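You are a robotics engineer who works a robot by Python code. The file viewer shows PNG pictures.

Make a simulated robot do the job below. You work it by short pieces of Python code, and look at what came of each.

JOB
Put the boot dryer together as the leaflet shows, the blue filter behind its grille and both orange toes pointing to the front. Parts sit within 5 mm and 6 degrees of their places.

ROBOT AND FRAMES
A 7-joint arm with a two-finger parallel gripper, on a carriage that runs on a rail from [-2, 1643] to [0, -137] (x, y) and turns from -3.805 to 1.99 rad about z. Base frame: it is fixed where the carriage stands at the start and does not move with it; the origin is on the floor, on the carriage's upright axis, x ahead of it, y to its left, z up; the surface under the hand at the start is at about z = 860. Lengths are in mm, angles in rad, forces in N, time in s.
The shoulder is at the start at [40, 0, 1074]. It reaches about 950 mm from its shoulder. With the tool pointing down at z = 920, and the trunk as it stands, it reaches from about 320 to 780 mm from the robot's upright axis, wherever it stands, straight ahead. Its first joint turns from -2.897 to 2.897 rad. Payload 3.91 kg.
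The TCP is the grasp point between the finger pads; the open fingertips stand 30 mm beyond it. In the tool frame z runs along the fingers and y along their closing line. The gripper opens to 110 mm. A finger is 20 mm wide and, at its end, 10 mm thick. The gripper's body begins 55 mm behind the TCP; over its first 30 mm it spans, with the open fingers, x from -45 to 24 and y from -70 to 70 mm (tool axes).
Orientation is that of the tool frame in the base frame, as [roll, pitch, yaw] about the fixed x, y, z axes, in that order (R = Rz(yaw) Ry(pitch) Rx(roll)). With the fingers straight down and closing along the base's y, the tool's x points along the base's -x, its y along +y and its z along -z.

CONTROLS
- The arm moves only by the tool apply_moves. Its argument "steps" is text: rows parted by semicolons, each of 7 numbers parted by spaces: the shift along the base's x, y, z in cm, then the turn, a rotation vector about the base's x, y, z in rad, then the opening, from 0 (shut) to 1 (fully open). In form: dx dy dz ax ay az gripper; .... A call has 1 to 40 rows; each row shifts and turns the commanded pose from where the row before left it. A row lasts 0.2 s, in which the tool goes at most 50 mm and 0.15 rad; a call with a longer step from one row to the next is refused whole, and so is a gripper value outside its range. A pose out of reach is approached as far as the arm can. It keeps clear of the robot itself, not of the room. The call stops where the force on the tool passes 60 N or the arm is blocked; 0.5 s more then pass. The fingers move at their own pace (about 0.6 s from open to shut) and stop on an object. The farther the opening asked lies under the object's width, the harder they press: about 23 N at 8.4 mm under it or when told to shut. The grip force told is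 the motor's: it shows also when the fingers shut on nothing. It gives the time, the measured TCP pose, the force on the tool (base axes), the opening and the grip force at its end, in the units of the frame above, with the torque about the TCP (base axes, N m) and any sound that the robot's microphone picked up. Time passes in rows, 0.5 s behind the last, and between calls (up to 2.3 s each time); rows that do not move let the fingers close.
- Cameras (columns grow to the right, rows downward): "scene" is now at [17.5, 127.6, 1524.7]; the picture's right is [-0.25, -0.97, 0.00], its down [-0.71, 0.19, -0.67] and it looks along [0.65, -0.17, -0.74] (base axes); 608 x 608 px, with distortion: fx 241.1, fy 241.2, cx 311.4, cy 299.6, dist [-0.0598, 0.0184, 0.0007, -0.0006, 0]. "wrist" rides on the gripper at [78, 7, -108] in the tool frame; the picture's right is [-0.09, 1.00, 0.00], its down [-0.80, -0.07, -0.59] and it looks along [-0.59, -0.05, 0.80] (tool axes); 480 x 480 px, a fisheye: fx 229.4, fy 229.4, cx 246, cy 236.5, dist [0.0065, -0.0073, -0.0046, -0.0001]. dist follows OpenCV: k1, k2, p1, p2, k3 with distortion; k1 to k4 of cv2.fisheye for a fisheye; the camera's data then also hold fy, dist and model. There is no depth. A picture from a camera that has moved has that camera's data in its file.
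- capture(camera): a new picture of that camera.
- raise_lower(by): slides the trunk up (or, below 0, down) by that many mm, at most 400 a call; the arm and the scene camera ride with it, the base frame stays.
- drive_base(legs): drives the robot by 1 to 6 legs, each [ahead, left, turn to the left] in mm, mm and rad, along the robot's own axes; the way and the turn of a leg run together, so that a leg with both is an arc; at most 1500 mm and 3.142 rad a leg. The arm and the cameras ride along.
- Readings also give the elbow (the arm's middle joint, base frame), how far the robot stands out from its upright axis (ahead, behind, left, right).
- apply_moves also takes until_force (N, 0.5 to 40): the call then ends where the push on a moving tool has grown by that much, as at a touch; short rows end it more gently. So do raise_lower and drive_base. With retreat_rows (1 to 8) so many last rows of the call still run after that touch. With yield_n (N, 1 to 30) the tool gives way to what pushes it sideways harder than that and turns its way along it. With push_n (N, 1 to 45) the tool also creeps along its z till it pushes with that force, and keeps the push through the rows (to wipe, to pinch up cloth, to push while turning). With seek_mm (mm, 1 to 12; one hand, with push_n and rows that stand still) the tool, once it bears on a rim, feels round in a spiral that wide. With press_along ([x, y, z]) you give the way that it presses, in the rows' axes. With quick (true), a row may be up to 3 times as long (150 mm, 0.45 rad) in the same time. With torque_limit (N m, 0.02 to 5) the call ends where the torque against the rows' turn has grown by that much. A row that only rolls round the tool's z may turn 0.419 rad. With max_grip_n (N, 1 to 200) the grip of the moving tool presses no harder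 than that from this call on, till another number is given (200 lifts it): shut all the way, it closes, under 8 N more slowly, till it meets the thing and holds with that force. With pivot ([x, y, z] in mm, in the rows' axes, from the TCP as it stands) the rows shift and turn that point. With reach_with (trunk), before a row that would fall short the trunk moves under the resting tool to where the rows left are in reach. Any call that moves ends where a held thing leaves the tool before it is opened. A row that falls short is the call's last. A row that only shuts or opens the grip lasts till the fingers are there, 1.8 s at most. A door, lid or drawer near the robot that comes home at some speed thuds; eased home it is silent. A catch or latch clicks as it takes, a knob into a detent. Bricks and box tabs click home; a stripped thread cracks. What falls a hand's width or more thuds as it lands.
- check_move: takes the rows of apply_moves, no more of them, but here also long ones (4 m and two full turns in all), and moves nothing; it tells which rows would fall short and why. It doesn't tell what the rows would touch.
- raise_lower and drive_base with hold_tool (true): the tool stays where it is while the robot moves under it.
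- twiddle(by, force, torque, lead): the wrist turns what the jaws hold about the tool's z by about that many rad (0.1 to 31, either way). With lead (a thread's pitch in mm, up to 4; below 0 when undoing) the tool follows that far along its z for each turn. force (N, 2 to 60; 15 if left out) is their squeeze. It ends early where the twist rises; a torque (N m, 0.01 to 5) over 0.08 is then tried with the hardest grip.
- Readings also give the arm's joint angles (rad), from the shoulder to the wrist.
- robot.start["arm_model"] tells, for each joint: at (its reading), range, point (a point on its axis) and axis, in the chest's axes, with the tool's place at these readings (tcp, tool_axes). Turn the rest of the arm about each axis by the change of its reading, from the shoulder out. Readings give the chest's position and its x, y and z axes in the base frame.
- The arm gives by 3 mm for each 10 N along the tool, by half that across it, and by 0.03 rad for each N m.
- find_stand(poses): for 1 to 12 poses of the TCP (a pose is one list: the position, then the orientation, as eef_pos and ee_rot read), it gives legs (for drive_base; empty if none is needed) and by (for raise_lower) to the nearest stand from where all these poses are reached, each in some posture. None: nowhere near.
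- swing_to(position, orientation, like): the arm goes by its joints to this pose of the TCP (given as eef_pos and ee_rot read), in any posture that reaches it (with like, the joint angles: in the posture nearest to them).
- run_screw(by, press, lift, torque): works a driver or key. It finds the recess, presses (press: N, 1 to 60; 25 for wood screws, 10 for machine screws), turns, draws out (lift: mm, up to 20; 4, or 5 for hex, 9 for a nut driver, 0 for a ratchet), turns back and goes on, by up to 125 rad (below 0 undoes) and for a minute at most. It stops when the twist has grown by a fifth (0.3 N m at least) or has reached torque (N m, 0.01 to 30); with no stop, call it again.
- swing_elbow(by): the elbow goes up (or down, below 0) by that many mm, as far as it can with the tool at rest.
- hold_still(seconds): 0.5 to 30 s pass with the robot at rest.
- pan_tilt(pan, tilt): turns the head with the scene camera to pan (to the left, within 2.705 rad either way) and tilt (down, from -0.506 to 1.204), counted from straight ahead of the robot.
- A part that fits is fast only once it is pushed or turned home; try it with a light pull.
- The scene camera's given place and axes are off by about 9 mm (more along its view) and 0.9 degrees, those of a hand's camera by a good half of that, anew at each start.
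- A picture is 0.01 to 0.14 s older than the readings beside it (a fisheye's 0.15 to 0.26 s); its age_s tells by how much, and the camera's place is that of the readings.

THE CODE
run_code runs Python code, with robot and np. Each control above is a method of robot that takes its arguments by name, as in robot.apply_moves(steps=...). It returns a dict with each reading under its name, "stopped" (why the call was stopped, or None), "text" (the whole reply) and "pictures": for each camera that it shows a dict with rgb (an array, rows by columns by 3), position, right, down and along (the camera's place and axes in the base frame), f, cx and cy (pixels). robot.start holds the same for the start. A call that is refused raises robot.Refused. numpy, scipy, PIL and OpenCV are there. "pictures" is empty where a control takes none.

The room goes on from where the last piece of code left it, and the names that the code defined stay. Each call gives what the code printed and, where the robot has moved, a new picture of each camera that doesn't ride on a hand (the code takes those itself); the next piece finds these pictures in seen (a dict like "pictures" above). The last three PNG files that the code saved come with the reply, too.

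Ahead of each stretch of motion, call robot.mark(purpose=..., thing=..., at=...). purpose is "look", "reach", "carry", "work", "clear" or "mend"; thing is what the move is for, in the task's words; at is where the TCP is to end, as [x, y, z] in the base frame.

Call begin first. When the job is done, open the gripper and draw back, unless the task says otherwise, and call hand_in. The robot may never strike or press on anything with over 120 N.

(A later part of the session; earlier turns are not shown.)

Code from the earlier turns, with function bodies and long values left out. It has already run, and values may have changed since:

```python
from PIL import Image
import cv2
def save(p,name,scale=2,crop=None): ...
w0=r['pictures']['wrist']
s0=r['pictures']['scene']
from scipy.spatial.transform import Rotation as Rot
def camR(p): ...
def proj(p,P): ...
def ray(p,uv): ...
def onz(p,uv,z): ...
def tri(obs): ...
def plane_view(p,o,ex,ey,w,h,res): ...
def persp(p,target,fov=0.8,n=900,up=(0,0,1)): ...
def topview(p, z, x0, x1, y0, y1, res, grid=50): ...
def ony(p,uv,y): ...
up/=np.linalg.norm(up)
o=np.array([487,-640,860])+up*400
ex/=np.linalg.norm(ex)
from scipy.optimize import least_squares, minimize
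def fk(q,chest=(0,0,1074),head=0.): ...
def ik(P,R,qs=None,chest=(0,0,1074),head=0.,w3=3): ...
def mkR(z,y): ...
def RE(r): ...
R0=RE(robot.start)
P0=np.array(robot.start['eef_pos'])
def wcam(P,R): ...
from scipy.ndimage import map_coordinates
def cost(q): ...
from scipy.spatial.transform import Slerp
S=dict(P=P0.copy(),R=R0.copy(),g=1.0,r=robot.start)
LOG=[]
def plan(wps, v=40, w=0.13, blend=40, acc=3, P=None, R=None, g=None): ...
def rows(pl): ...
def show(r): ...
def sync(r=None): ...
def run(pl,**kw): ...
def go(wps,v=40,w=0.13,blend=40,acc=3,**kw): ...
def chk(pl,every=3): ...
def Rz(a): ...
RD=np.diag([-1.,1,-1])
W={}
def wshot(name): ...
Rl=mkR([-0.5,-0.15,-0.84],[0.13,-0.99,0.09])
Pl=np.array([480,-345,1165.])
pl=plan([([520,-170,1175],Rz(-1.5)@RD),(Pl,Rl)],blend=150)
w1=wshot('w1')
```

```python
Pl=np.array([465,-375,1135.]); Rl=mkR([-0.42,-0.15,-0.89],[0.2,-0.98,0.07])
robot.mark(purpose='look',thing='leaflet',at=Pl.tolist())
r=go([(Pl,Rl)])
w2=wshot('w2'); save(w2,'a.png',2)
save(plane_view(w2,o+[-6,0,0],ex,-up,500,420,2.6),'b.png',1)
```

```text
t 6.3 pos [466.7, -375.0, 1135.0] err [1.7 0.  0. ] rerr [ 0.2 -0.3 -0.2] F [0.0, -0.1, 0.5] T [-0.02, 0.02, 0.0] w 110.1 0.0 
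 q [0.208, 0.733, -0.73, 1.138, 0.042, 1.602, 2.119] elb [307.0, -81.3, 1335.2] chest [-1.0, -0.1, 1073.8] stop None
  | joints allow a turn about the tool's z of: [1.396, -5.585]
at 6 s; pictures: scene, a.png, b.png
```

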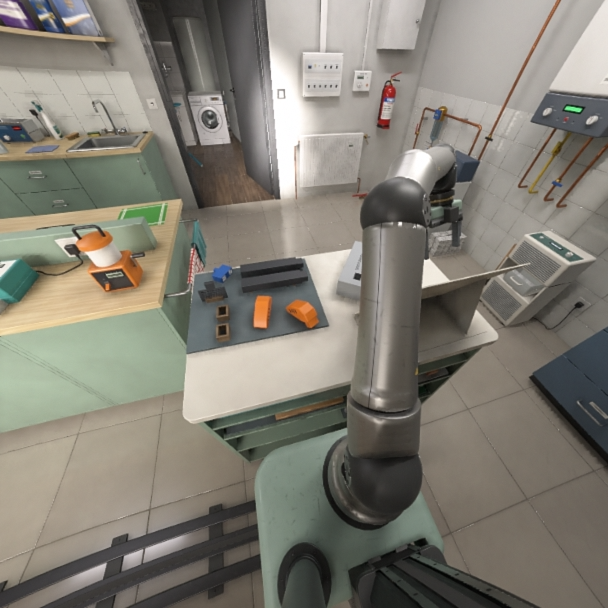

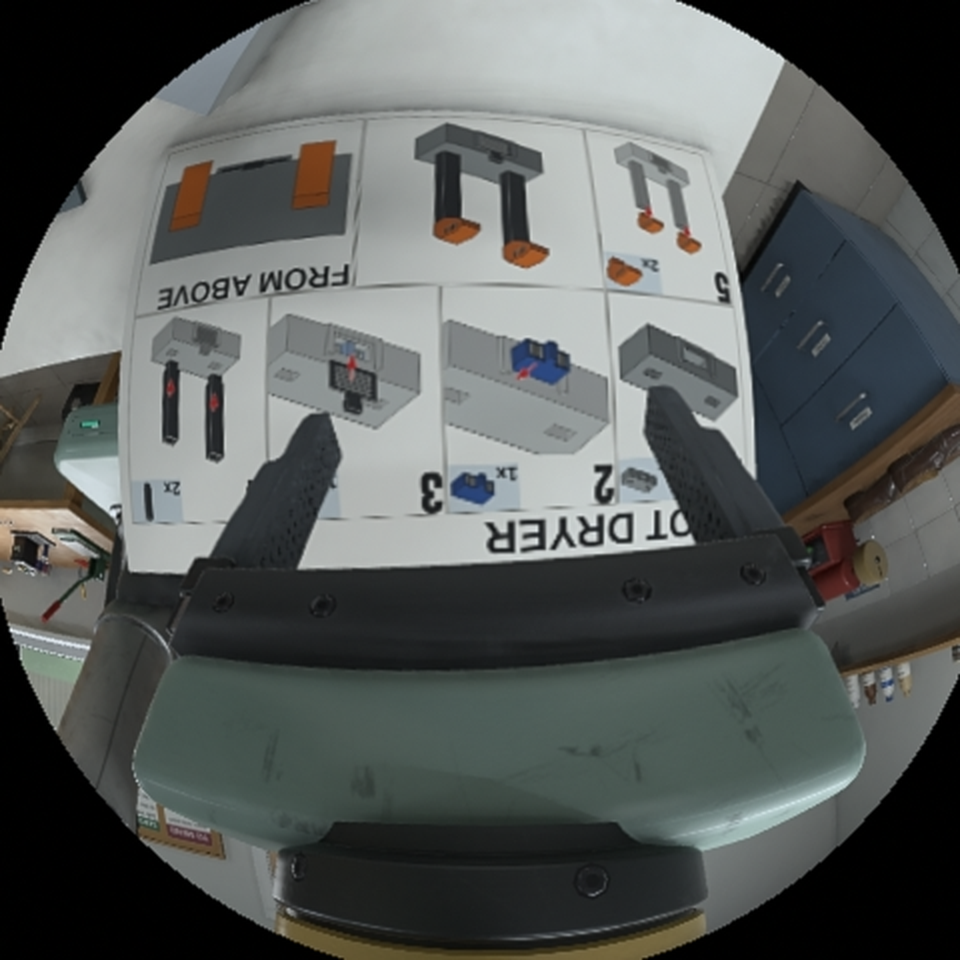

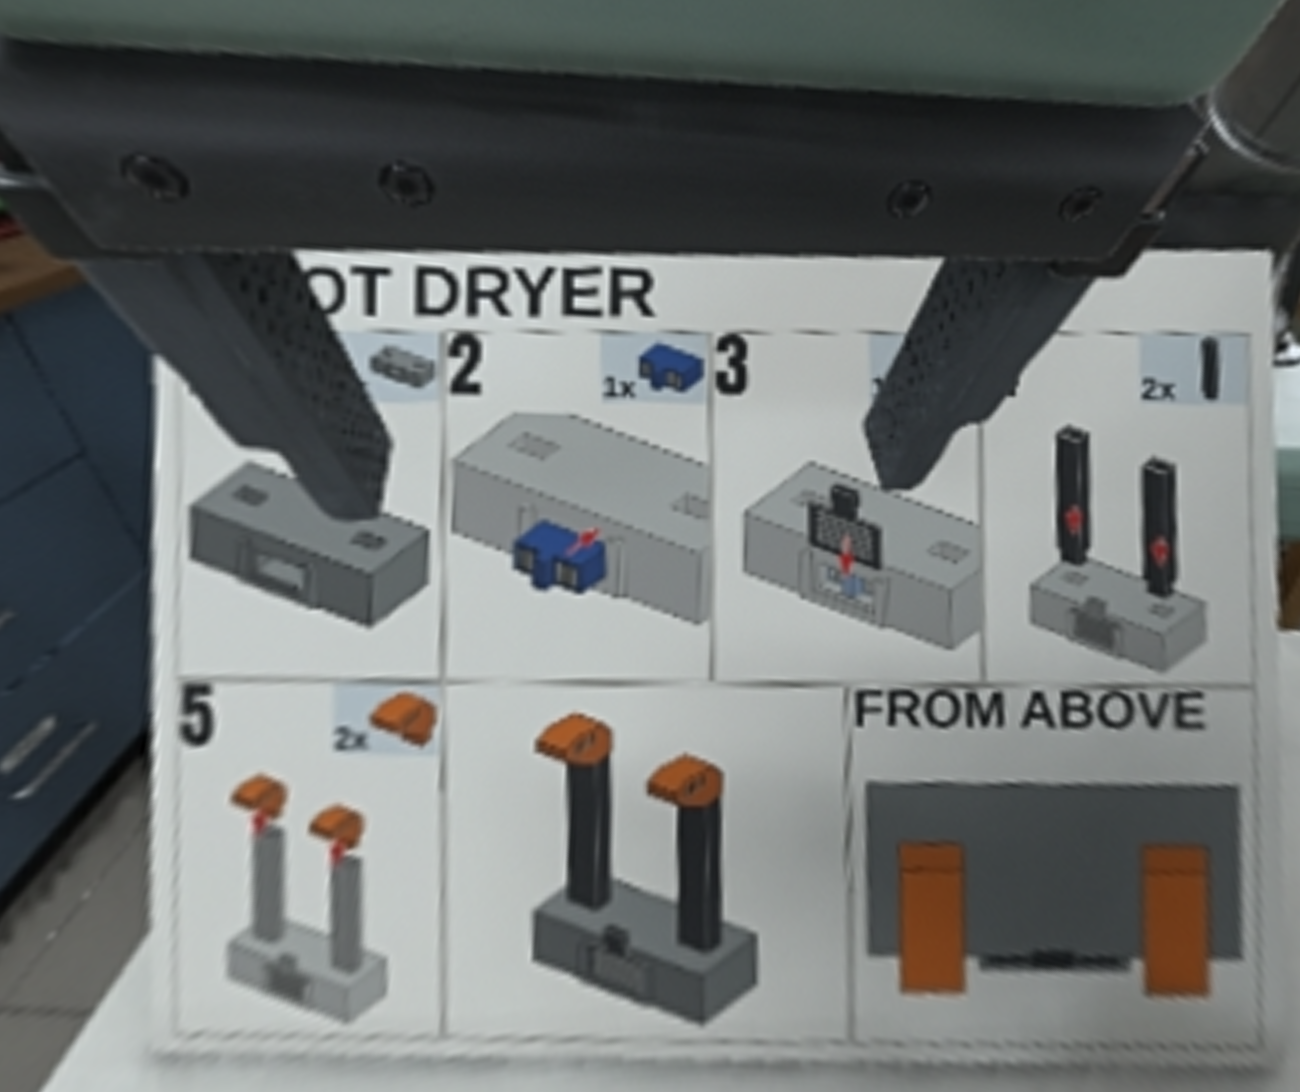

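```python
s2=seen['scene']
def avg(cam,n=8):
    ps=[robot.capture(camera=cam)['pictures'][cam] for i in range(n)]
    p=dict(ps[0]); p['rgb']=np.mean([a['rgb'].astype(float) for a in ps],0).round().astype(np.uint8); return p
s2=avg('scene')
oo=o+[-6,0,0]
save(plane_view(w2,oo+ex*60-up*120,ex,-up,230,150,6),'a.png',1)
save(plane_view(w2,oo+ex*270-up*120,ex,-up,230,150,6),'b.png',1)
g=lambda im,ga=0.6:(255*(im/255.)**ga).astype(np.uint8)
gam=g
save(gam(s2['rgb']),'c.png',9,(185,245,330,355))
```

```text
at 6 s; pictures: a.png, b.png, c.png
```

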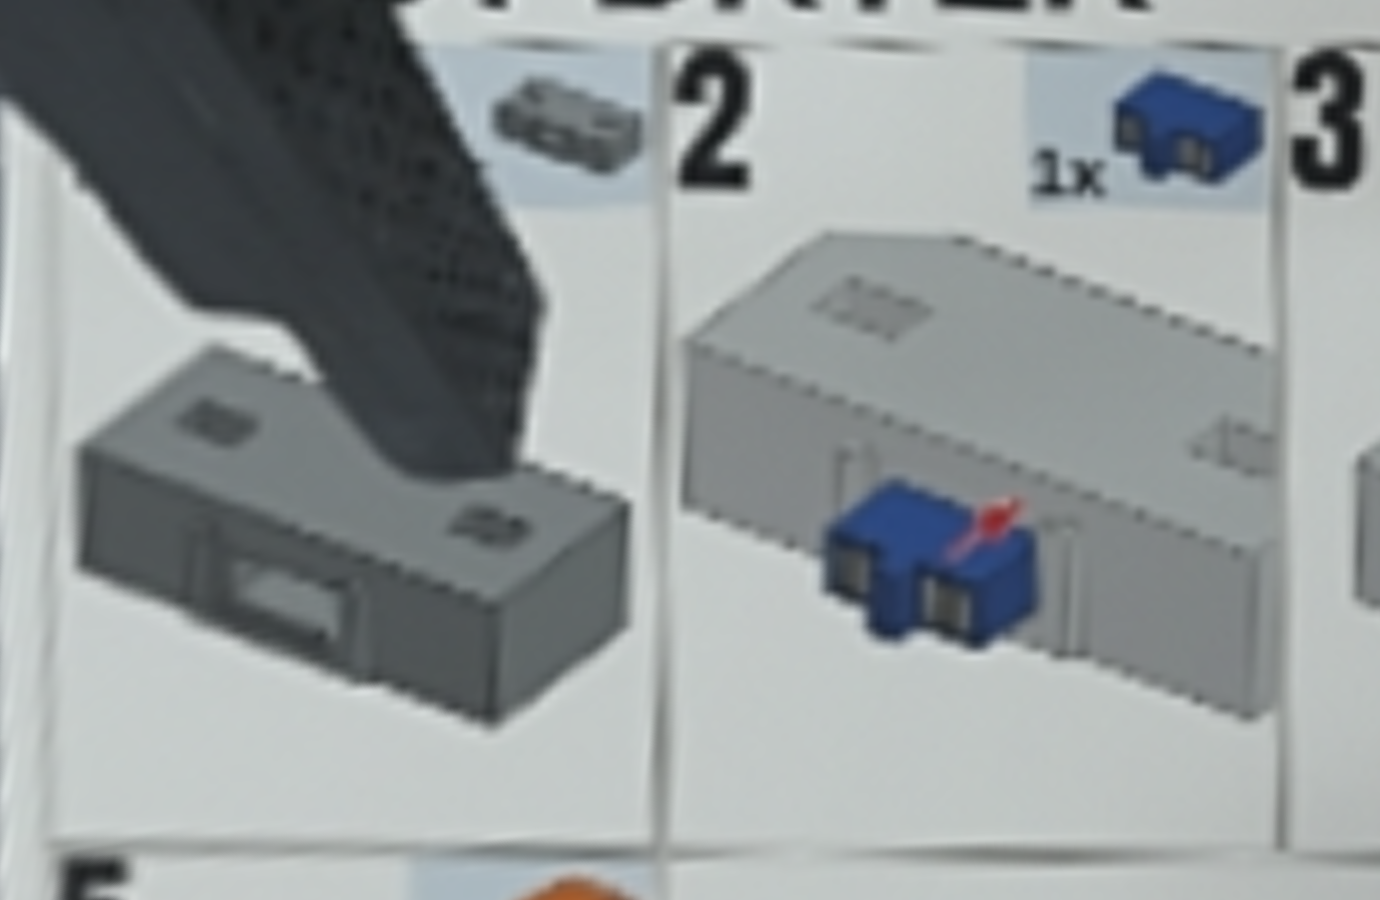

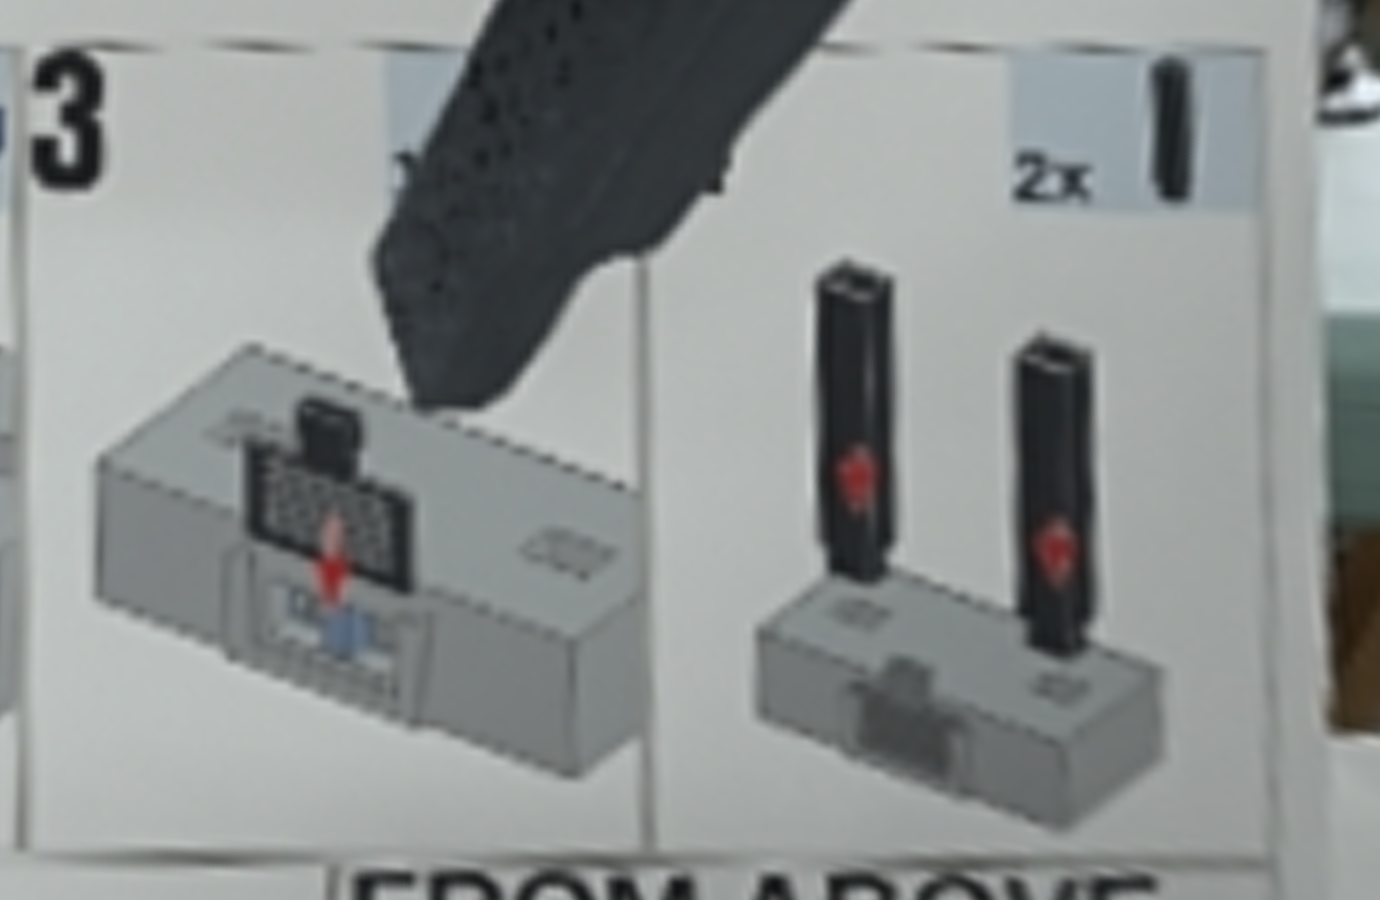

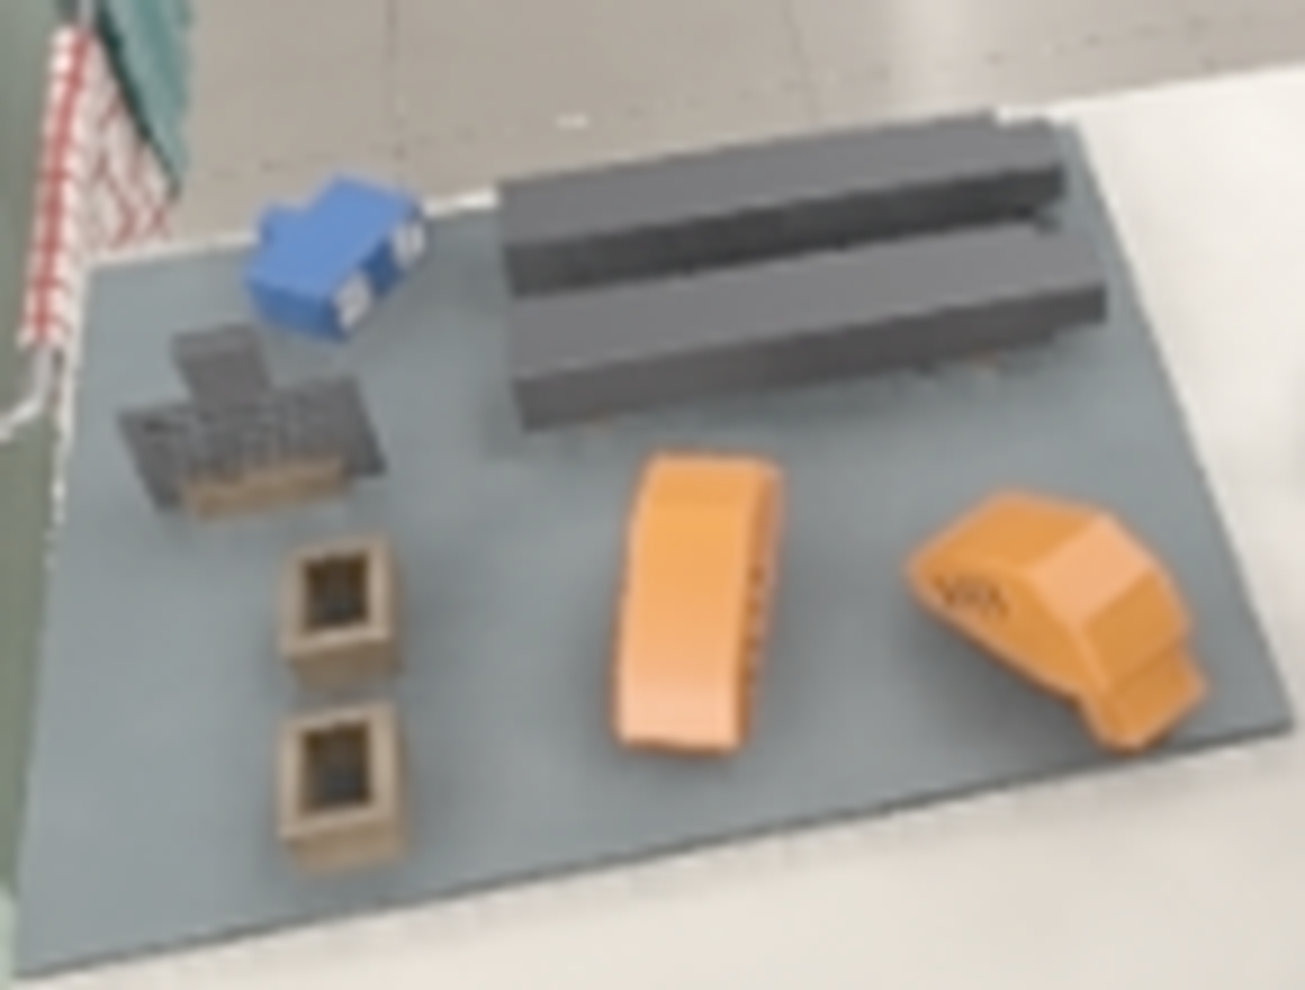

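```python
W['s0']=s0; W['s2']=s2
PAR={}  # name:[value,prior,sigma]
def addp(**k):
    for n,(v,s) in k.items(): PAR[n]=[float(v),float(v),float(s)]
for i,s in enumerate([3,3,4,.006,.006,.006]): addp(**{'wc%d'%i:(0,s)})
for i,s in enumerate([6,6,9,.011,.011,.011]): addp(**{'sc%d'%i:(0,s)})
def addimg(n):
    for i,s in enumerate([.5,.5,.5,.001,.001,.001]): addp(**{n+'_%d'%i:(0,s)})
for n in ('w0','w1','w2'): addimg(n)
addp(tz=(860,2),mt=(3,1),dx=(665,30),dy=(-265,30),da=(-.62,.2),dL=(260,30),dW=(110,20),dH=(70,20),ss=(170,20),so=(0,10),sa=(30,5),sb=(26,5),
     mx0=(455,20),mx1=(830,30),my0=(-62,20),my1=(385,20),ma=(0,.02),bx=(474,10),by=(-156,10),bw=(440,30),bh=(305,20),bt=(.52,.05),ba=(0,.03))
def val(): return {k:v[0] for k,v in PAR.items()}
def cam(n,V=None):
    V=V or val(); p=dict(W[n]); k='wc' if p['model']=='fisheye' else 'sc'
    d=np.array([V[k+str(i)]+V.get(n+'_%d'%i,0) for i in range(6)]); R=camR(p); u,_,vt=np.linalg.svd(R); R=u@vt
    M=R@Rot.from_rotvec(d[3:]).as_matrix(); p.update(position=p['position']+R@d[:3],right=M[:,0],down=M[:,1],along=M[:,2]); return p
def dframe(V): return np.array([V['dx'],V['dy'],V['tz']]),Rz(V['da'])   # x: along the dryer (to its right), y: to its back
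def m_dryer(V):
    o,R=dframe(V); Q={}
    for n,(a,b) in dict(fl=(-1,-1),fr=(1,-1),br=(1,1),bl=(-1,1)).items():
        Q['dt'+n]=o+R@[a*V['dL']/2,b*V['dW']/2,V['dH']]; Q['db'+n]=o+R@[a*V['dL']/2,b*V['dW']/2,0]
        for s,c in (('1',-1),('2',1)): Q['s'+s+n]=o+R@[c*V['ss']/2+a*V['sa']/2,V['so']+b*V['sb']/2,V['dH']]
    for s,c in (('1',-1),('2',1)): Q['s'+s]=o+R@[c*V['ss']/2,V['so'],V['dH']]
    return Q
def m_room(V):
    Q={}; c=np.array([640,160,0])
    for i in '01':
        for j in '01': Q['m'+i+j]=c+Rz(V['ma'])@(np.array([V['mx'+i],V['my'+j],V['tz']+V['mt']])-c)
    o=np.array([V['bx'],V['by'],V['tz']+2]); R=Rz(V['ba']); u=R@[-np.sin(V['bt']),0,np.cos(V['bt'])]; e=R@[0,-1,0]
    Q.update(b00=o,b01=o+u*V['bh'],b10=o+e*V['bw'],b11=o+e*V['bw']+u*V['bh']); return Q
MODELS={'dryer':m_dryer,'room':m_room}
def pts(V=None):
    V=V or val(); Q={}
    for m in MODELS.values(): Q.update(m(V))
    return Q
PO={}; EO={}
def po(n,sc,off=(0,0),sig=0.7,**k):
    for a,uv in k.items(): PO[(n,a)]=((np.array(uv)+.5)/sc-.5+off,sig)
def solve(free=None,verbose=True):
    names=[k for k in PAR if free is None or any(k==f or (f.endswith('*') and k.startswith(f[:-1])) for f in free)]; V=val()
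    pr=np.array([PAR[k][1] for k in names]); sg=np.array([PAR[k][2] for k in names])
    ims={k[0] for k in PO}|{k[0] for k in EO}
    def f(x,det=False):
        V.update(zip(names,pr+x*sg)); Q=pts(V); C={n:cam(n,V) for n in ims}; CM={n:camR(c) for n,c in C.items()}; out=[x]; D={}
        for (n,a),(uv,s) in PO.items():
            e=proj(C[n],Q[a])[0]-uv; D[(n,a)]=e; e=e/s; out.append(e/(1+(e/2)**2)**.25)
        for (n,a,b),(rc,wt) in EO.items():
            A=Q[a]-C[n]['position'];B=Q[b]-C[n]['position']; N=np.array([A[1]*B[2]-A[2]*B[1],A[2]*B[0]-A[0]*B[2],A[0]*B[1]-A[1]*B[0]]); e=rc@(CM[n].T@N)/np.sqrt(N@N)*C[n]['f']; D[(n,a,b)]=e
            out.append(e/(1+(e/.5)**2)**.35*wt)
        return D if det else np.concatenate(out)
    s=least_squares(f,(np.array([V[k] for k in names])-pr)/sg,max_nfev=25)
    sd_=np.sqrt(np.diag(np.linalg.inv(s.jac.T@s.jac)))*sg
    for k,v in zip(names,pr+s.x*sg): PAR[k][0]=v
    if verbose:
        print('cost',round(s.cost,1),' '.join('%s=%.4g(%.2g)'%(k,PAR[k][0],e) for k,e in zip(names,sd_) if '_' not in k))
        for k,e in f(s.x,True).items():
            if (len(k)==2 and np.abs(e).max()>1.3) or (len(k)==3 and np.median(abs(e))>.45): print('  res',k,e.round(1) if len(k)==2 else (round(np.median(e),2),len(e)))
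po('w1',2,dtbl=(499,17),dtfl=(507,180),dtfr=(834,222),s1bl=(545,81),s1br=(602,84),s1fr=(601,118),s1fl=(544,115),s2bl=(787,120),s2br=(829,132),s2fr=(822,161),s2fl=(783,150),m00=(314,73),b00=(411,124),b01=(146,444))
po('w0',2,dtbl=(364,452),dtfl=(246,398),dbfl=(278,365),dbbl=(381,415),m00=(432,275),m01=(866,290),b00=(334,314))
po('w2',2,dtfl=(208,115),b01=(130,572),b00=(168,152),b10=(705,150))
po('s0',8,(320,225),dtbl=(147,444),dtfl=(413,515),dtfr=(508,178),dtbr=(281,127),s1=(301,412),s2=(377,199),b00=(272,716),m00=(72,806))
po('s2',9,(185,245),m00=(1296,724),m01=(14,976),m10=(1076,122),m11=(92,266))
solve()
```

```text
cost 14.3 wc0=1.956(1.7) wc1=0.8497(1.8) wc2=-1.809(2.3) wc3=8.799e-05(0.004) wc4=0.003112(0.0041) wc5=0.000404(0.0039) sc0=2.35(4.4) sc1=5.817(4.5) sc2=-0.343(5.5) sc3=-0.009213(0.0053) sc4=0.01526(0.0051) sc5=-0.004063(0.0049) tz=860.1(1.8) mt=2.875(0.93) dx=657.3(1.9) dy=-260.2(1.5) da=-0.6296(0.0054) dL=261.1(2.2) dW=119(1.1) dH=72.81(1.5) ss=172.5(1.4) so=-0.2237(0.7) sa=36.67(0.79) sb=24.9(0.8) mx0=457.7(1.8) mx1=826.4(5.7) my0=-65.3(1.7) my1=389.9(4.4) ma=-0.01622(0.0053) bx=477(1.1) by=-157.2(0.92) bw=420.7(3) bh=304(1.9) bt=0.5048(0.008) ba=0.01868(0.0058)
at 6 s; pictures: none, as the robot has not moved
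```

```python
c2=cam('s2'); c0=cam('w0')
u9=lambda L:(np.array(L,float)+.5)/9-.5+[185,245]
u2=lambda L:(np.array(L,float)+.5)/2-.5
print('filter bottom',onz(c2,u9([(257,310),(338,341),(425,250)]),863))
for z in (889,893): print('filter top',z,onz(c2,u9([(245,270),(327,299),(420,201),(341,175),(262,213),(300,208)]),z))
print('grille',tri([(c2,u9((357,378))),(c0,u2((800,478)))]),onz(c2,u9([(158,511),(388,472)]),866),onz(c0,u2([(742,452),(808,450)]),866))
print('tubes',onz(c2,u9([(524,432),(1055,338)]),870),onz(c0,u2([(498,473)]),870))
print(onz(c2,u9([(514,376),(510,297),(503,247),(496,184),(996,110),(1104,282),(1062,158),(1050,118)]),902))
t=topview(c2,891,650,900,180,430,4,25); save(gam(t),'a.png',1)
save(gam(w0['rgb'],.5),'b.png',6,(225,120,440,290))
save(gam(w1['rgb'],1),'c.png',7,(240,0,440,125))
```

```text
filter bottom [[782.9  313.02 863.  ]
 [753.58 278.45 863.  ]
 [804.42 238.84 863.  ]]
filter top 889 [[779.82 310.85 889.  ]
 [751.89 276.51 889.  ]
 [807.07 235.1  889.  ]
 [834.59 269.1  889.  ]
 [816.73 303.84 889.  ]
 [815.87 287.33 889.  ]]
filter top 893 [[774.96 309.69 893.  ]
 [747.21 275.56 893.  ]
 [802.04 234.42 893.  ]
 [829.38 268.2  893.  ]
 [811.63 302.72 893.  ]
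 [810.79 286.31 893.  ]]
grille (array([602.73, 246.05, 984.74]), [4.9, 4.9]) [[667.61 350.84 866.  ]
 [665.98 259.36 866.  ]] [[661.97 257.99 866.  ]
 [665.69 358.25 866.  ]]
tubes [[670.77 203.   870.  ]
 [670.21 -22.68 870.  ]] [[664.18 -22.74 870.  ]]
[[670.91 200.77 902.  ]
 [718.53 199.   902.  ]
 [750.97 199.68 902.  ]
 [793.91 199.84 902.  ]
 [789.82 -24.48 902.  ]
 [665.64 -43.26 902.  ]
 [749.12 -45.51 902.  ]
 [778.1  -46.98 902.  ]]
at 6 s; pictures: a.png, b.png, c.png
```

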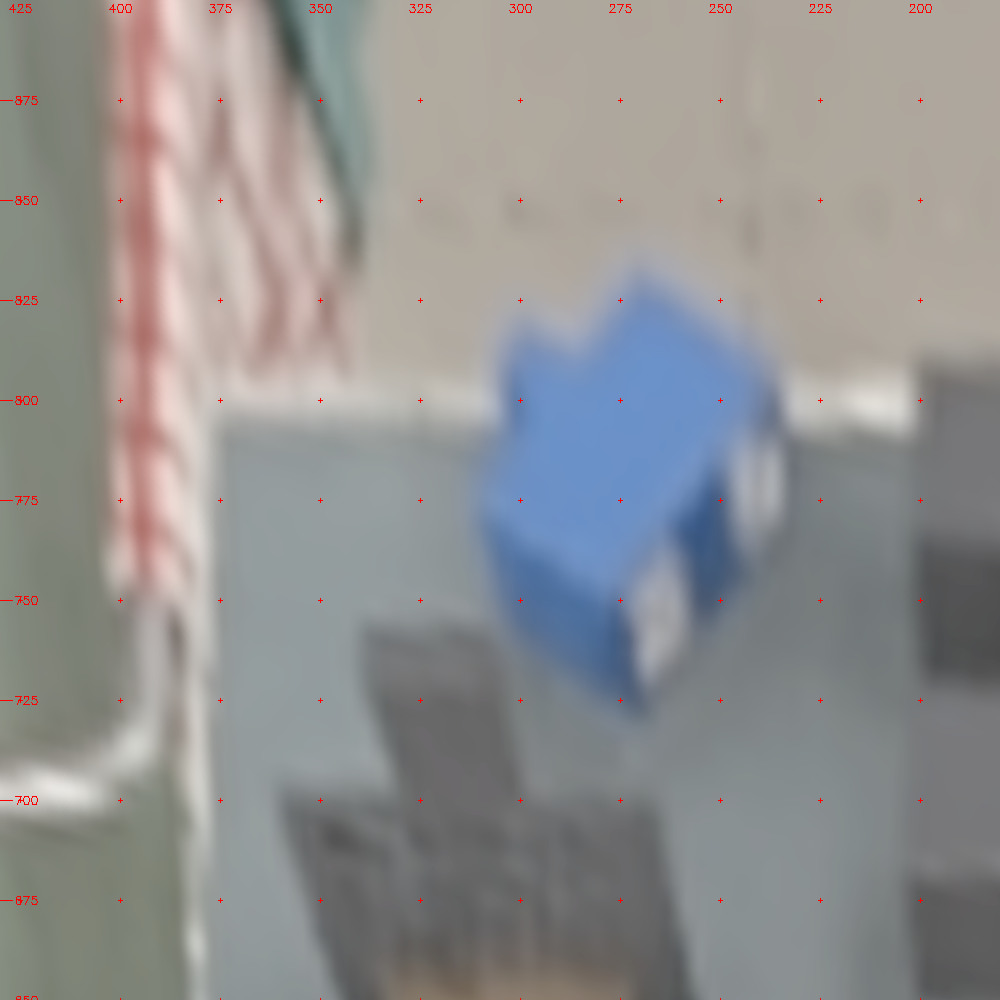

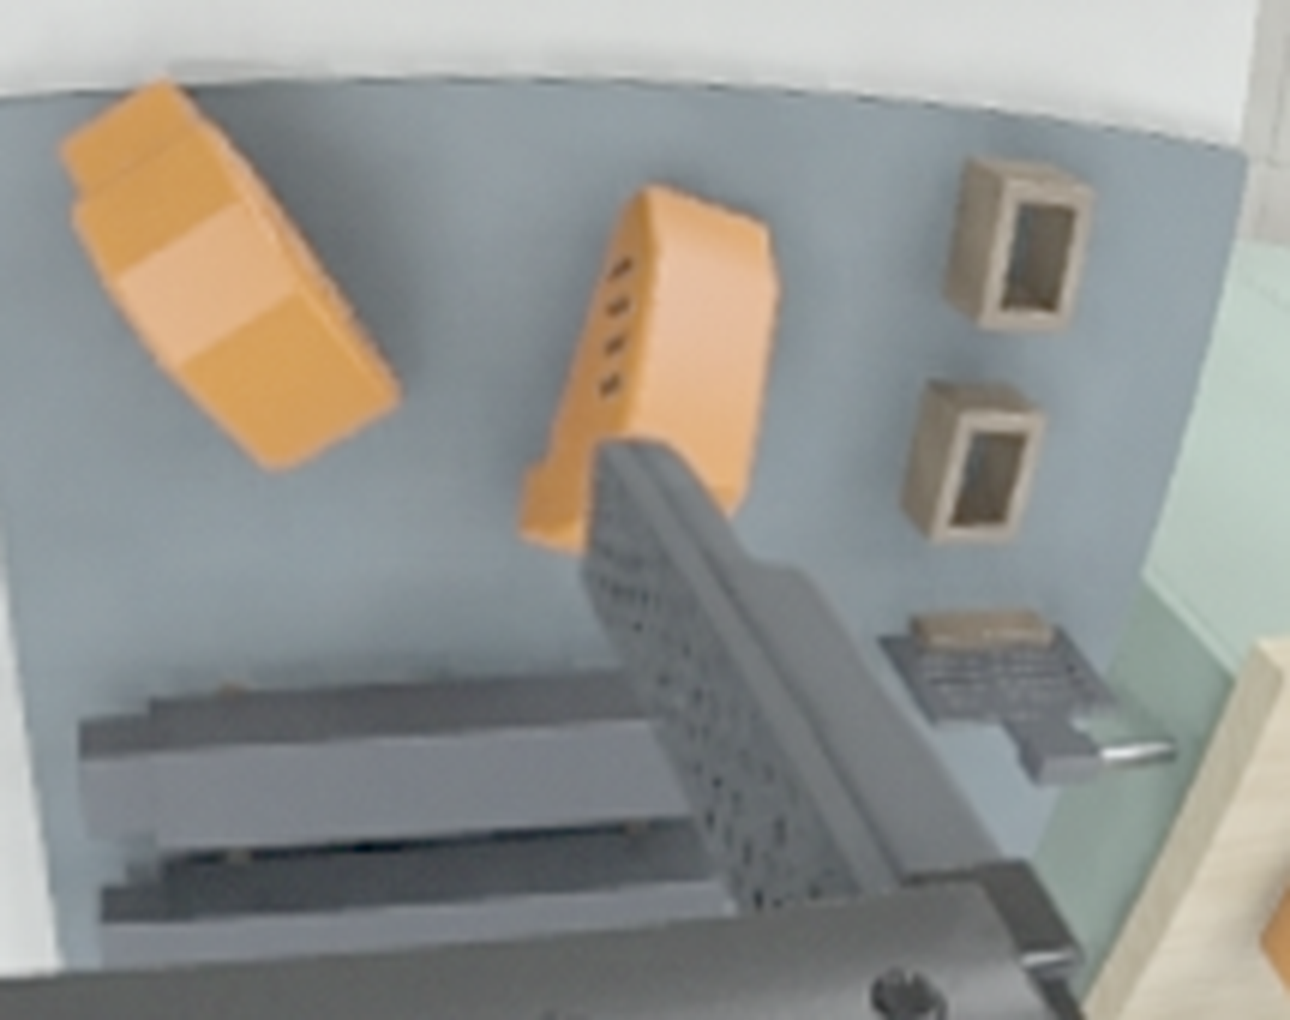

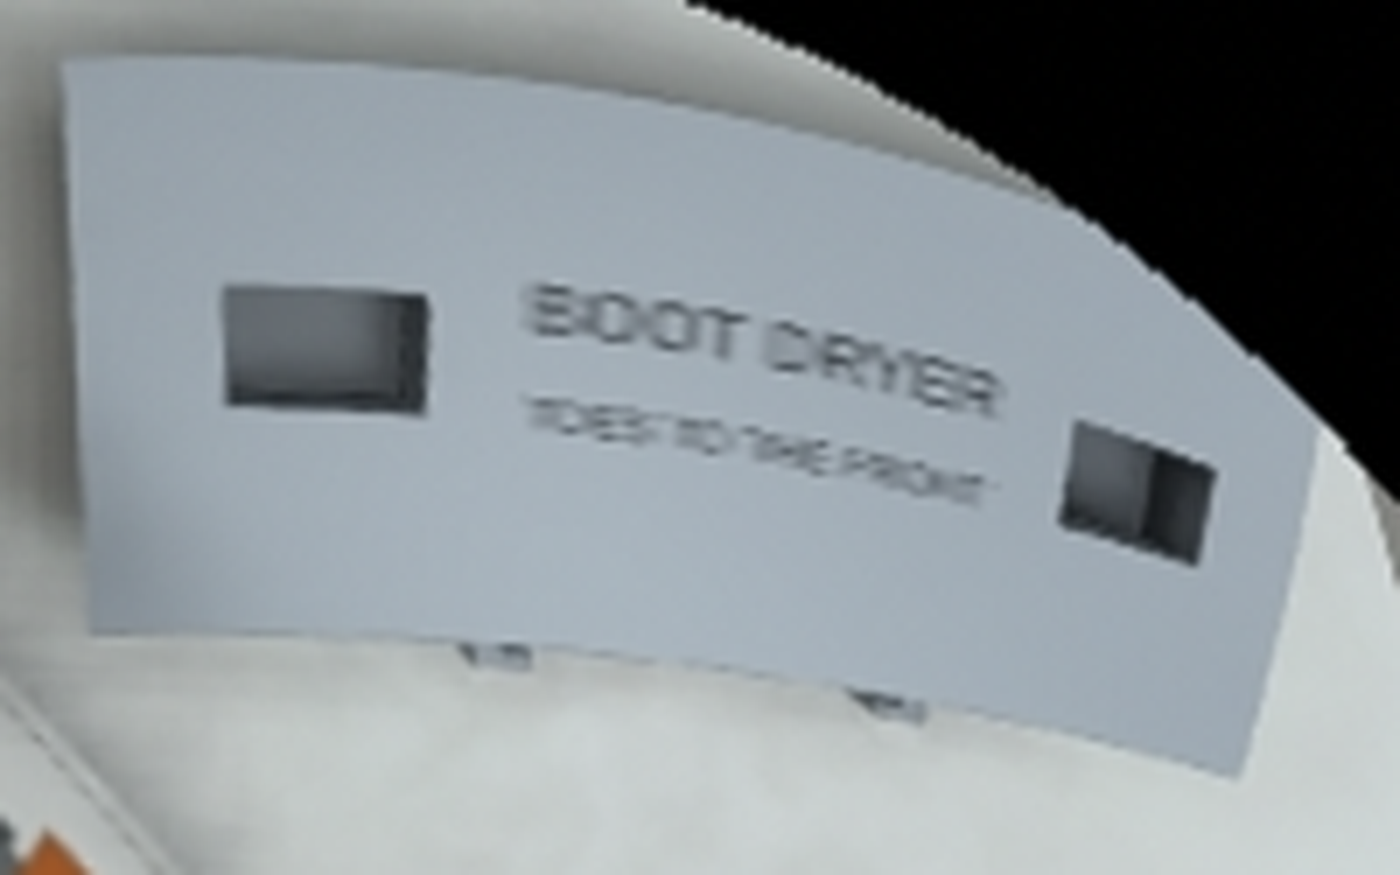

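```python
Z=np.array([0,0,1.])
def toolR(d,lean):
    # camera side toward the level direction d; lean>0: fingers point toward d
    d=np.array([d[0],d[1],0.]); d/=np.linalg.norm(d); z=d*np.sin(lean)-Z*np.cos(lean); x=d*np.cos(lean)+Z*np.sin(lean)
    return np.array([x,np.cross(z,x),z]).T
def eul(R): return Rot.from_matrix(R).as_euler('xyz').tolist()
tf=np.array([.615,.788,0])
for l in (12,15,18,21,24):
    R=toolR(tf,np.radians(l)); edge=np.array([807,290,889.])+tf*1.5
    P=edge+R[:,0]*10+R[:,2]*(21-30)
    r=robot.find_stand(poses=[P.tolist()+eul(R)]); print(l,P,P-205*R[:,2],r if r is None else r['text'])
print(tri([(c0,u2((873,453))),(c2,(163,308))]),tri([(c0,[225+1170/6,120+750/6]),(c2,(165,297))]))
```

```text
12 [812.79 297.42 899.88] [ 786.57  263.82 1100.4 ] legs: None
by: None
15 [812.43 296.96 900.28] [ 779.79  255.13 1098.3 ] legs: None
by: None
18 [812.06 296.49 900.65] [ 773.09  246.55 1095.62] legs: None
by: None
21 [811.68 296.   900.99] [ 766.48  238.08 1092.37] legs: None
by: None
24 [811.29 295.5  901.29] [ 759.99  229.77 1088.57] legs: None
by: None
(array([680.35, 492.37, 859.27]), [2.6, 2.6]) (array([799.12, 524.53, 799.11]), [0.9, 0.9])
at 6 s; pictures: scene
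```

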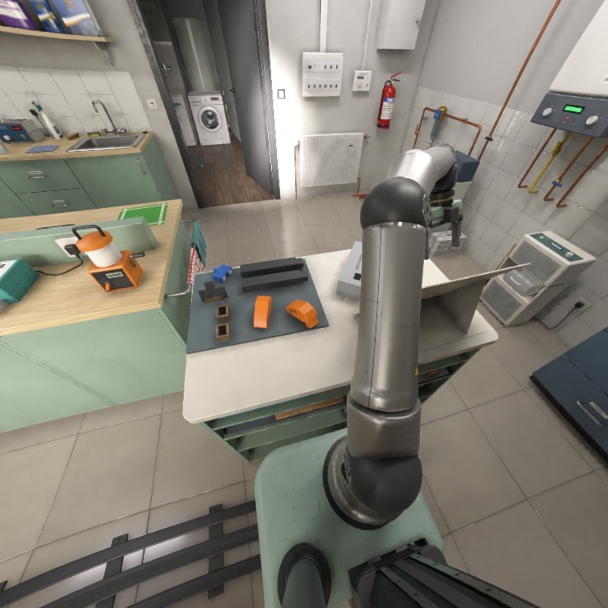

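```python
def chkpose(*L):
    P=S['P'];R=S['R'];rs=[]
    for P2,R2 in L:
        rs.append("%.3f %.3f %.3f %.4f %.4f %.4f %.3f"%(*((np.array(P2)-P)/10),*Rot.from_matrix(R2@R.T).as_rotvec(),S['g'])); P=np.array(P2);R=R2
    return robot.check_move(steps=';'.join(rs))['text']
for l in (12,15,17,19,21,24,28,35):
    R=toolR(tf,np.radians(l)); edge=np.array([807,290,889.])+tf*1.5
    P=edge+R[:,0]*10+R[:,2]*(21-30); wy=(P-205*R[:,2])[1]
    print(l,chkpose((P-[0,wy,0]-100*R[:,2],R),(P-[0,wy,0],R)), robot.find_stand(poses=[(P-[0,wy,0]).tolist()+eul(R)])['text'].replace('\n',' '), robot.find_stand(poses=[P.tolist()+eul(R)])['text'].replace('\n',' '))
```

```text
12 would fall short: row 2 (row 2: the arm is stretched; short by 25.0 mm and 0.0 rad; no clear posture reaches the last pose from here; it does with the tool turned by [0.07, -0.506, -0.07] rad about the base axes; with reach_with the robot looks for a place from which the rows are in reach) legs: None by: None legs: None by: None
15 every row is in reach legs: None by: None legs: None by: None
17 every row is in reach legs: None by: None legs: None by: None
19 every row is in reach legs: None by: None legs: None by: None
21 every row is in reach legs: None by: None legs: None by: None
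24 every row is in reach legs: None by: None legs: None by: None
28 every row is in reach legs: None by: None legs: None by: None
35 every row is in reach legs: [] by: 0.0 legs: [[-0.2, 150.0, 0.0]] by: 0.0
at 6 s; pictures: scene
```

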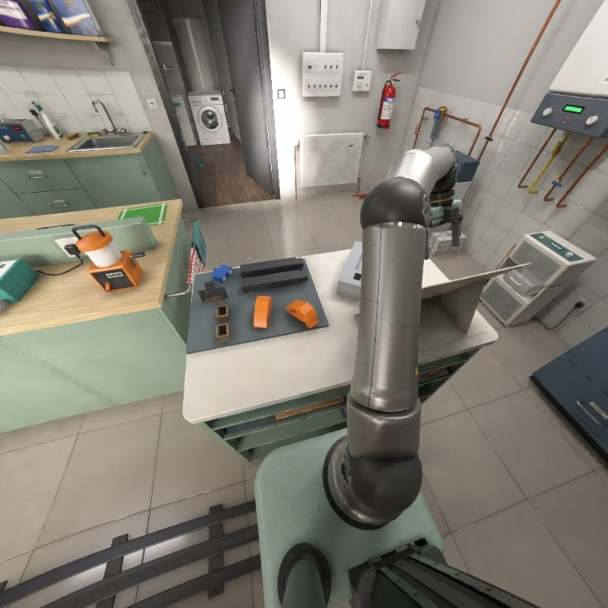

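```python
Rf=toolR(tf,np.radians(20)); edge=np.array([807,290,889.])+tf*1.5
Pf=edge+Rf[:,0]*10+Rf[:,2]*(21-30)
robot.mark(purpose='reach',thing='blue filter',at=Pf.tolist())
r=robot.raise_lower(by=65); sync(r); show(r)
r=robot.drive_base(legs=[[0,235,0]]); sync(r); show(r); print(r['robot x, y, heading'])
W['s3']=avg('scene')
Pa=Pf-Rf[:,2]*110
pl=plan([(Pa,Rf,0.45)]); chk(pl)
```

```text
t 7.6 pos [465.1, -373.7, 1198.6] err [0. 0. 0.] rerr [0. 0. 0.] F [0.2, -0.1, 0.1] T [-0.02, 0.05, 0.02] w 110.1 0.1 
 q [0.202, 0.735, -0.737, 1.145, 0.045, 1.597, 2.115] elb [304.8, -79.9, 1403.7] chest [1.5, -0.1, 1140.0] stop None
t 9.5 pos [465.6, -141.5, 1200.6] err [0. 0. 0.] rerr [0. 0. 0.] F [-0.4, 0.2, 0.3] T [-0.02, 0.0, 0.01] w 110.1 0.1 
 q [0.202, 0.733, -0.737, 1.143, 0.045, 1.599, 2.115] elb [305.6, 153.1, 1402.2] chest [-0.0, 232.8, 1140.0] stop None
[1.6, 229.6, -0.001]
16 rows
every row is in reach
0 [ 465.6 -141.5 1200.6] [ 0.58  0.64 -0.01  1.15 -0.36  1.64  2.39] 0.0 [ 253.34   90.95 1423.22]
3 [ 511.75  -83.21 1172.55] [ 0.5   0.63  0.    1.21 -0.26  1.53  2.39] 0.0 [ 262.97  111.76 1425.44]
6 [ 580.98    4.22 1130.47] [ 0.36  0.66  0.    1.25 -0.11  1.37  2.36] 0.0 [ 285.88  139.89 1417.04]
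9 [ 650.21   91.65 1088.4 ] [0.24 0.74 0.   1.21 0.03 1.21 2.29] 0.0 [ 317.09  165.95 1394.15]
12 [ 719.44  179.08 1046.32] [0.13 0.88 0.   1.09 0.18 1.09 2.19] 0.0 [ 354.39  192.87 1353.08]
15 [ 780.97  256.79 1008.92] [0.04 1.06 0.   0.87 0.31 1.04 2.08] 0.0 [ 389.67  218.61 1292.86]
16 [ 788.66  266.5  1004.24] [0.03 1.09 0.   0.83 0.33 1.04 2.06] 0.0 [ 394.04  221.97 1282.74]
at 10 s; pictures: scene
```

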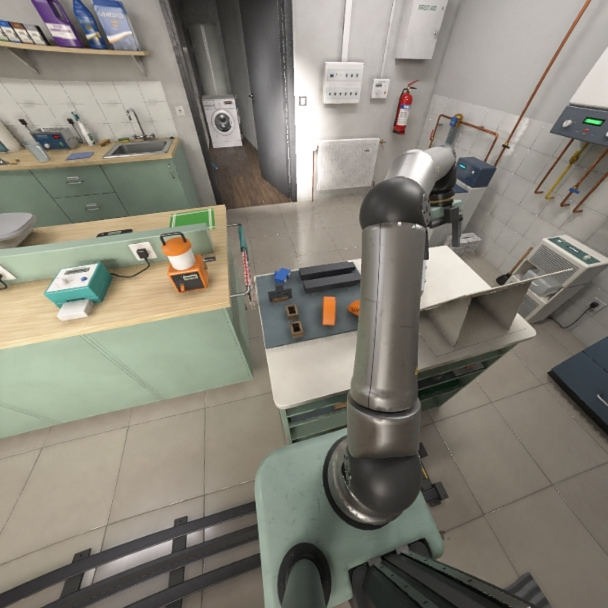

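```python
r=run(pl)
w3=wshot('w3'); save(gam(w3['rgb'],.8),'a.png',2.4)
```

```text
t 13.8 pos [790.6, 265.7, 1005.2] err [ 1.94 -0.8   0.96] rerr [ 0.  -0.1 -0.1] F [0.2, -0.5, 0.5] T [0.01, 0.0, -0.01] w 51.0 0.0 
 q [-0.051, 1.1, -0.215, 0.815, 0.539, 1.08, 1.984] elb [394.4, 243.3, 1276.9] chest [-0.1, 233.3, 1140.0] stop None
  | joints allow a turn about the tool's z of: [1.047, -5.411]
at 14 s; pictures: scene, a.png
```

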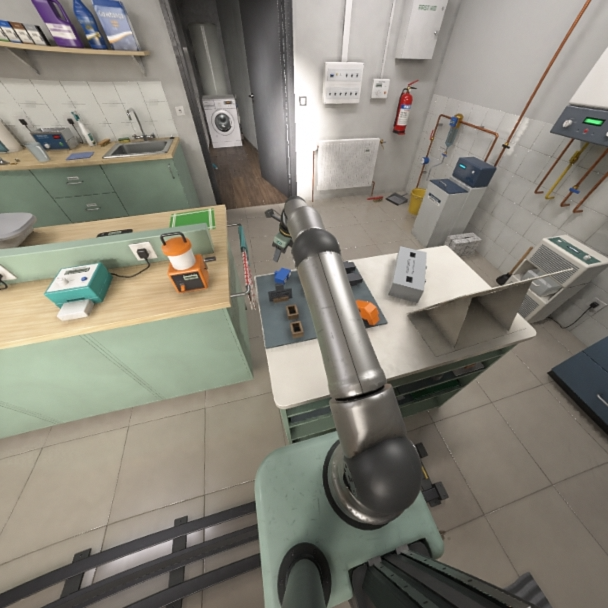

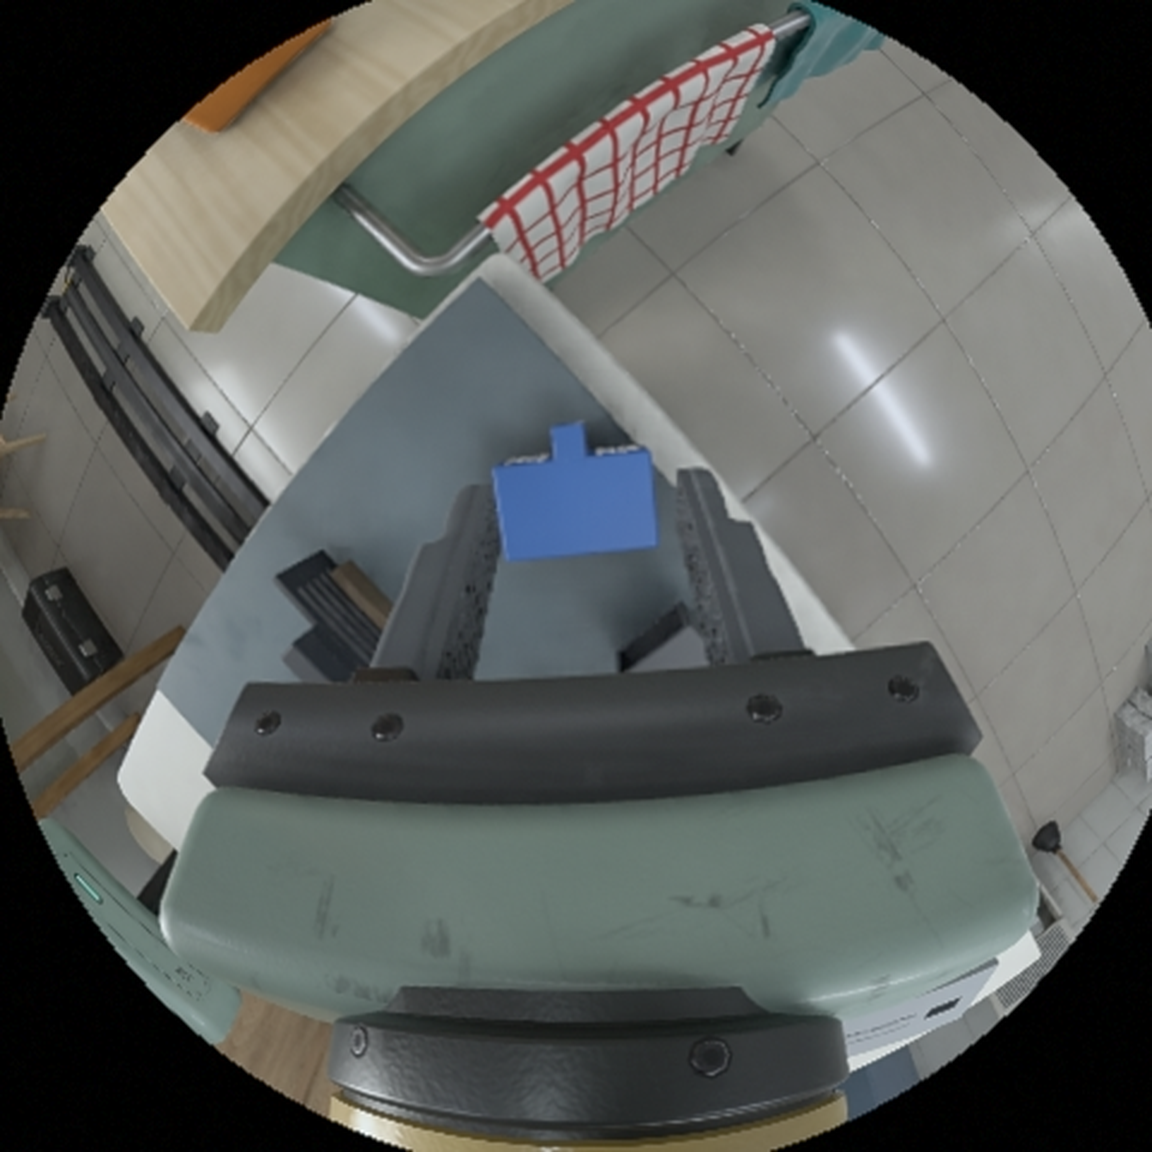

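```python
from scipy.ndimage import gaussian_filter1d
W['s4']=avg('scene')
for n in ('w3','s3','s4'): addimg(n)
def edges(n,L,rng=2.5,thr=6,wt=1.0):
    C=cam(n); Q=pts(); im=W[n]['rgb'].astype(np.float32); 
    for e in L:
        a,b=e[:2]; t0,t1=(e[2],e[3]) if len(e)>2 else (0,1)
        A=Q[a]+(Q[b]-Q[a])*t0; B=Q[a]+(Q[b]-Q[a])*t1
        ln=np.linalg.norm(np.diff(proj(C,np.linspace(A,B,10)),axis=0),axis=1).sum(); m=min(.3,2/ln)
        t=np.linspace(m,1-m,int(np.clip(ln,4,40)))[:,None]
        uv=proj(C,A+(B-A)*t); d=proj(C,A+(B-A)*(t+1e-3))-uv; d/=np.linalg.norm(d,axis=1)[:,None]; nn=np.c_[-d[:,1],d[:,0]]
        s=np.arange(-rng-2,rng+2.01,.1); X=uv[:,None]+s[None,:,None]*nn[:,None]
        pr=np.stack([map_coordinates(im[...,c],[X[...,1],X[...,0]],order=3) for c in range(3)],-1)
        gr=np.linalg.norm(gaussian_filter1d(pr,5,axis=1,order=1),axis=2)*10
        gr=gr[:,20:-20]; k=gr.argmax(1); ok=(k>0)&(k<gr.shape[1]-1)&(gr.max(1)>thr)
        if ok.sum()<3: print('no edge',n,e); EO.pop((n,a,b),None); continue
        u=(uv+s[20:-20][k][:,None]*nn)[ok]
        EO[(n,a,b)]=(ray(C,u)@camR(C),wt/(0.15*np.sqrt(len(u)+4)))
def loop(*a): return [(a[i],a[(i+1)%len(a)]) for i in range(len(a))]
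def overlay(n,name,sc,crop=None,segs=(),ga=.7,extra=(),obs=True):
    C=cam(n) if isinstance(n,str) else n; Q=pts(); H=C['rgb'].shape[0]; crop=crop or (0,0,H,H)
    im=np.array(Image.fromarray(gam(C['rgb'],ga)).crop(crop).resize((int((crop[2]-crop[0])*sc),int((crop[3]-crop[1])*sc)),Image.BICUBIC))
    T=lambda P:((proj(C,P)-crop[:2]+.5)*sc-.5)
    for a,b in [s[:2] for s in segs]+([k[1:] for k in EO if k[0]==n] if obs and isinstance(n,str) else []):
        cv2.polylines(im,[(T(np.linspace(Q[a],Q[b],20))*16).astype(np.int32)],False,(255,0,0),1,cv2.LINE_AA,4)
    for A,B in extra: cv2.polylines(im,[(T(np.linspace(A,B,20))*16).astype(np.int32)],False,(0,255,0),1,cv2.LINE_AA,4)
    Image.fromarray(im).save(name)
addp(fx=(807,10),fy=(290,10),fa=(.91,.2),fW=(68,5),fD=(44,5),fH=(26,4),ftw=(14,4),ftl=(15,4))
def filt_local(V):
    L={}
    for n,(a,b) in dict(a=(0,V['fW']/2),b=(0,-V['fW']/2),c=(-V['fD'],-V['fW']/2),d=(-V['fD'],V['fW']/2),e=(0,V['ftw']/2),f=(V['ftl'],V['ftw']/2),g=(V['ftl'],-V['ftw']/2),h=(0,-V['ftw']/2)).items():
        L['t'+n]=np.array([a,b,V['fH']]); L['b'+n]=np.array([a,b,0.])
    return L
def m_filt(V):
    o=np.array([V['fx'],V['fy'],V['tz']+V['mt']]); R=Rz(V['fa']); return {'f'+k:o+R@p for k,p in filt_local(V).items()}
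MODELS['filt']=m_filt
po('w3',2.4,fta=(494,467),ftb=(649,451),ftc=(657,546),ftd=(507,560),ftf=(552,427),ftg=(583,423),m11=(481,275),m01=(160,689))
solve()
overlay('s4','a.png',6,(245,235,445,355),loop('m00','m01','m11','m10')+loop('fta','ftb','ftc','ftd')+loop('fba','fbb','fbc','fbd')+loop('dtfl','dtfr','dtbr','dtbl')+[('dbfl','dbbl'),('dbbl','dbbr')]+loop('b00','b01','b11','b10'))
overlay('w3','b.png',7,(150,160,340,300),loop('fta','fte','ftf','ftg','fth','ftb','ftc','ftd'),ga=.6)
```

```text
cost 18.7 wc0=0.9352(1.5) wc1=-0.8212(1.6) wc2=0.8288(1.6) wc3=0.001145(0.0036) wc4=0.003164(0.0031) wc5=-0.001341(0.0032) sc0=3.462(4.3) sc1=6.123(4.4) sc2=5.677(3.1) sc3=-0.01067(0.0049) sc4=0.01564(0.0047) sc5=-0.007473(0.0036) tz=860.5(1.8) mt=3.256(0.91) dx=655.2(1.2) dy=-259.1(1.2) da=-0.6278(0.0044) dL=259.1(1.8) dW=118.3(0.96) dH=71.59(1.4) ss=171.2(1.2) so=-0.1836(0.7) sa=36.42(0.77) sb=24.73(0.78) mx0=455.6(1.2) mx1=819.3(1.5) my0=-65.02(1.2) my1=384.6(1.4) ma=-0.01014(0.0032) bx=476.2(0.95) by=-157.2(0.86) bw=417.2(2.2) bh=301.6(1.3) bt=0.5086(0.0078) ba=0.02048(0.0047) fx=793.5(1.2) fy=285.5(1.2) fa=0.9278(0.0089) fW=69.24(1.4) fD=43.4(1.1) fH=26.37(3.9) ftw=13.71(1) ftl=14.82(0.78)
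at 14 s; pictures: a.png, b.png
```

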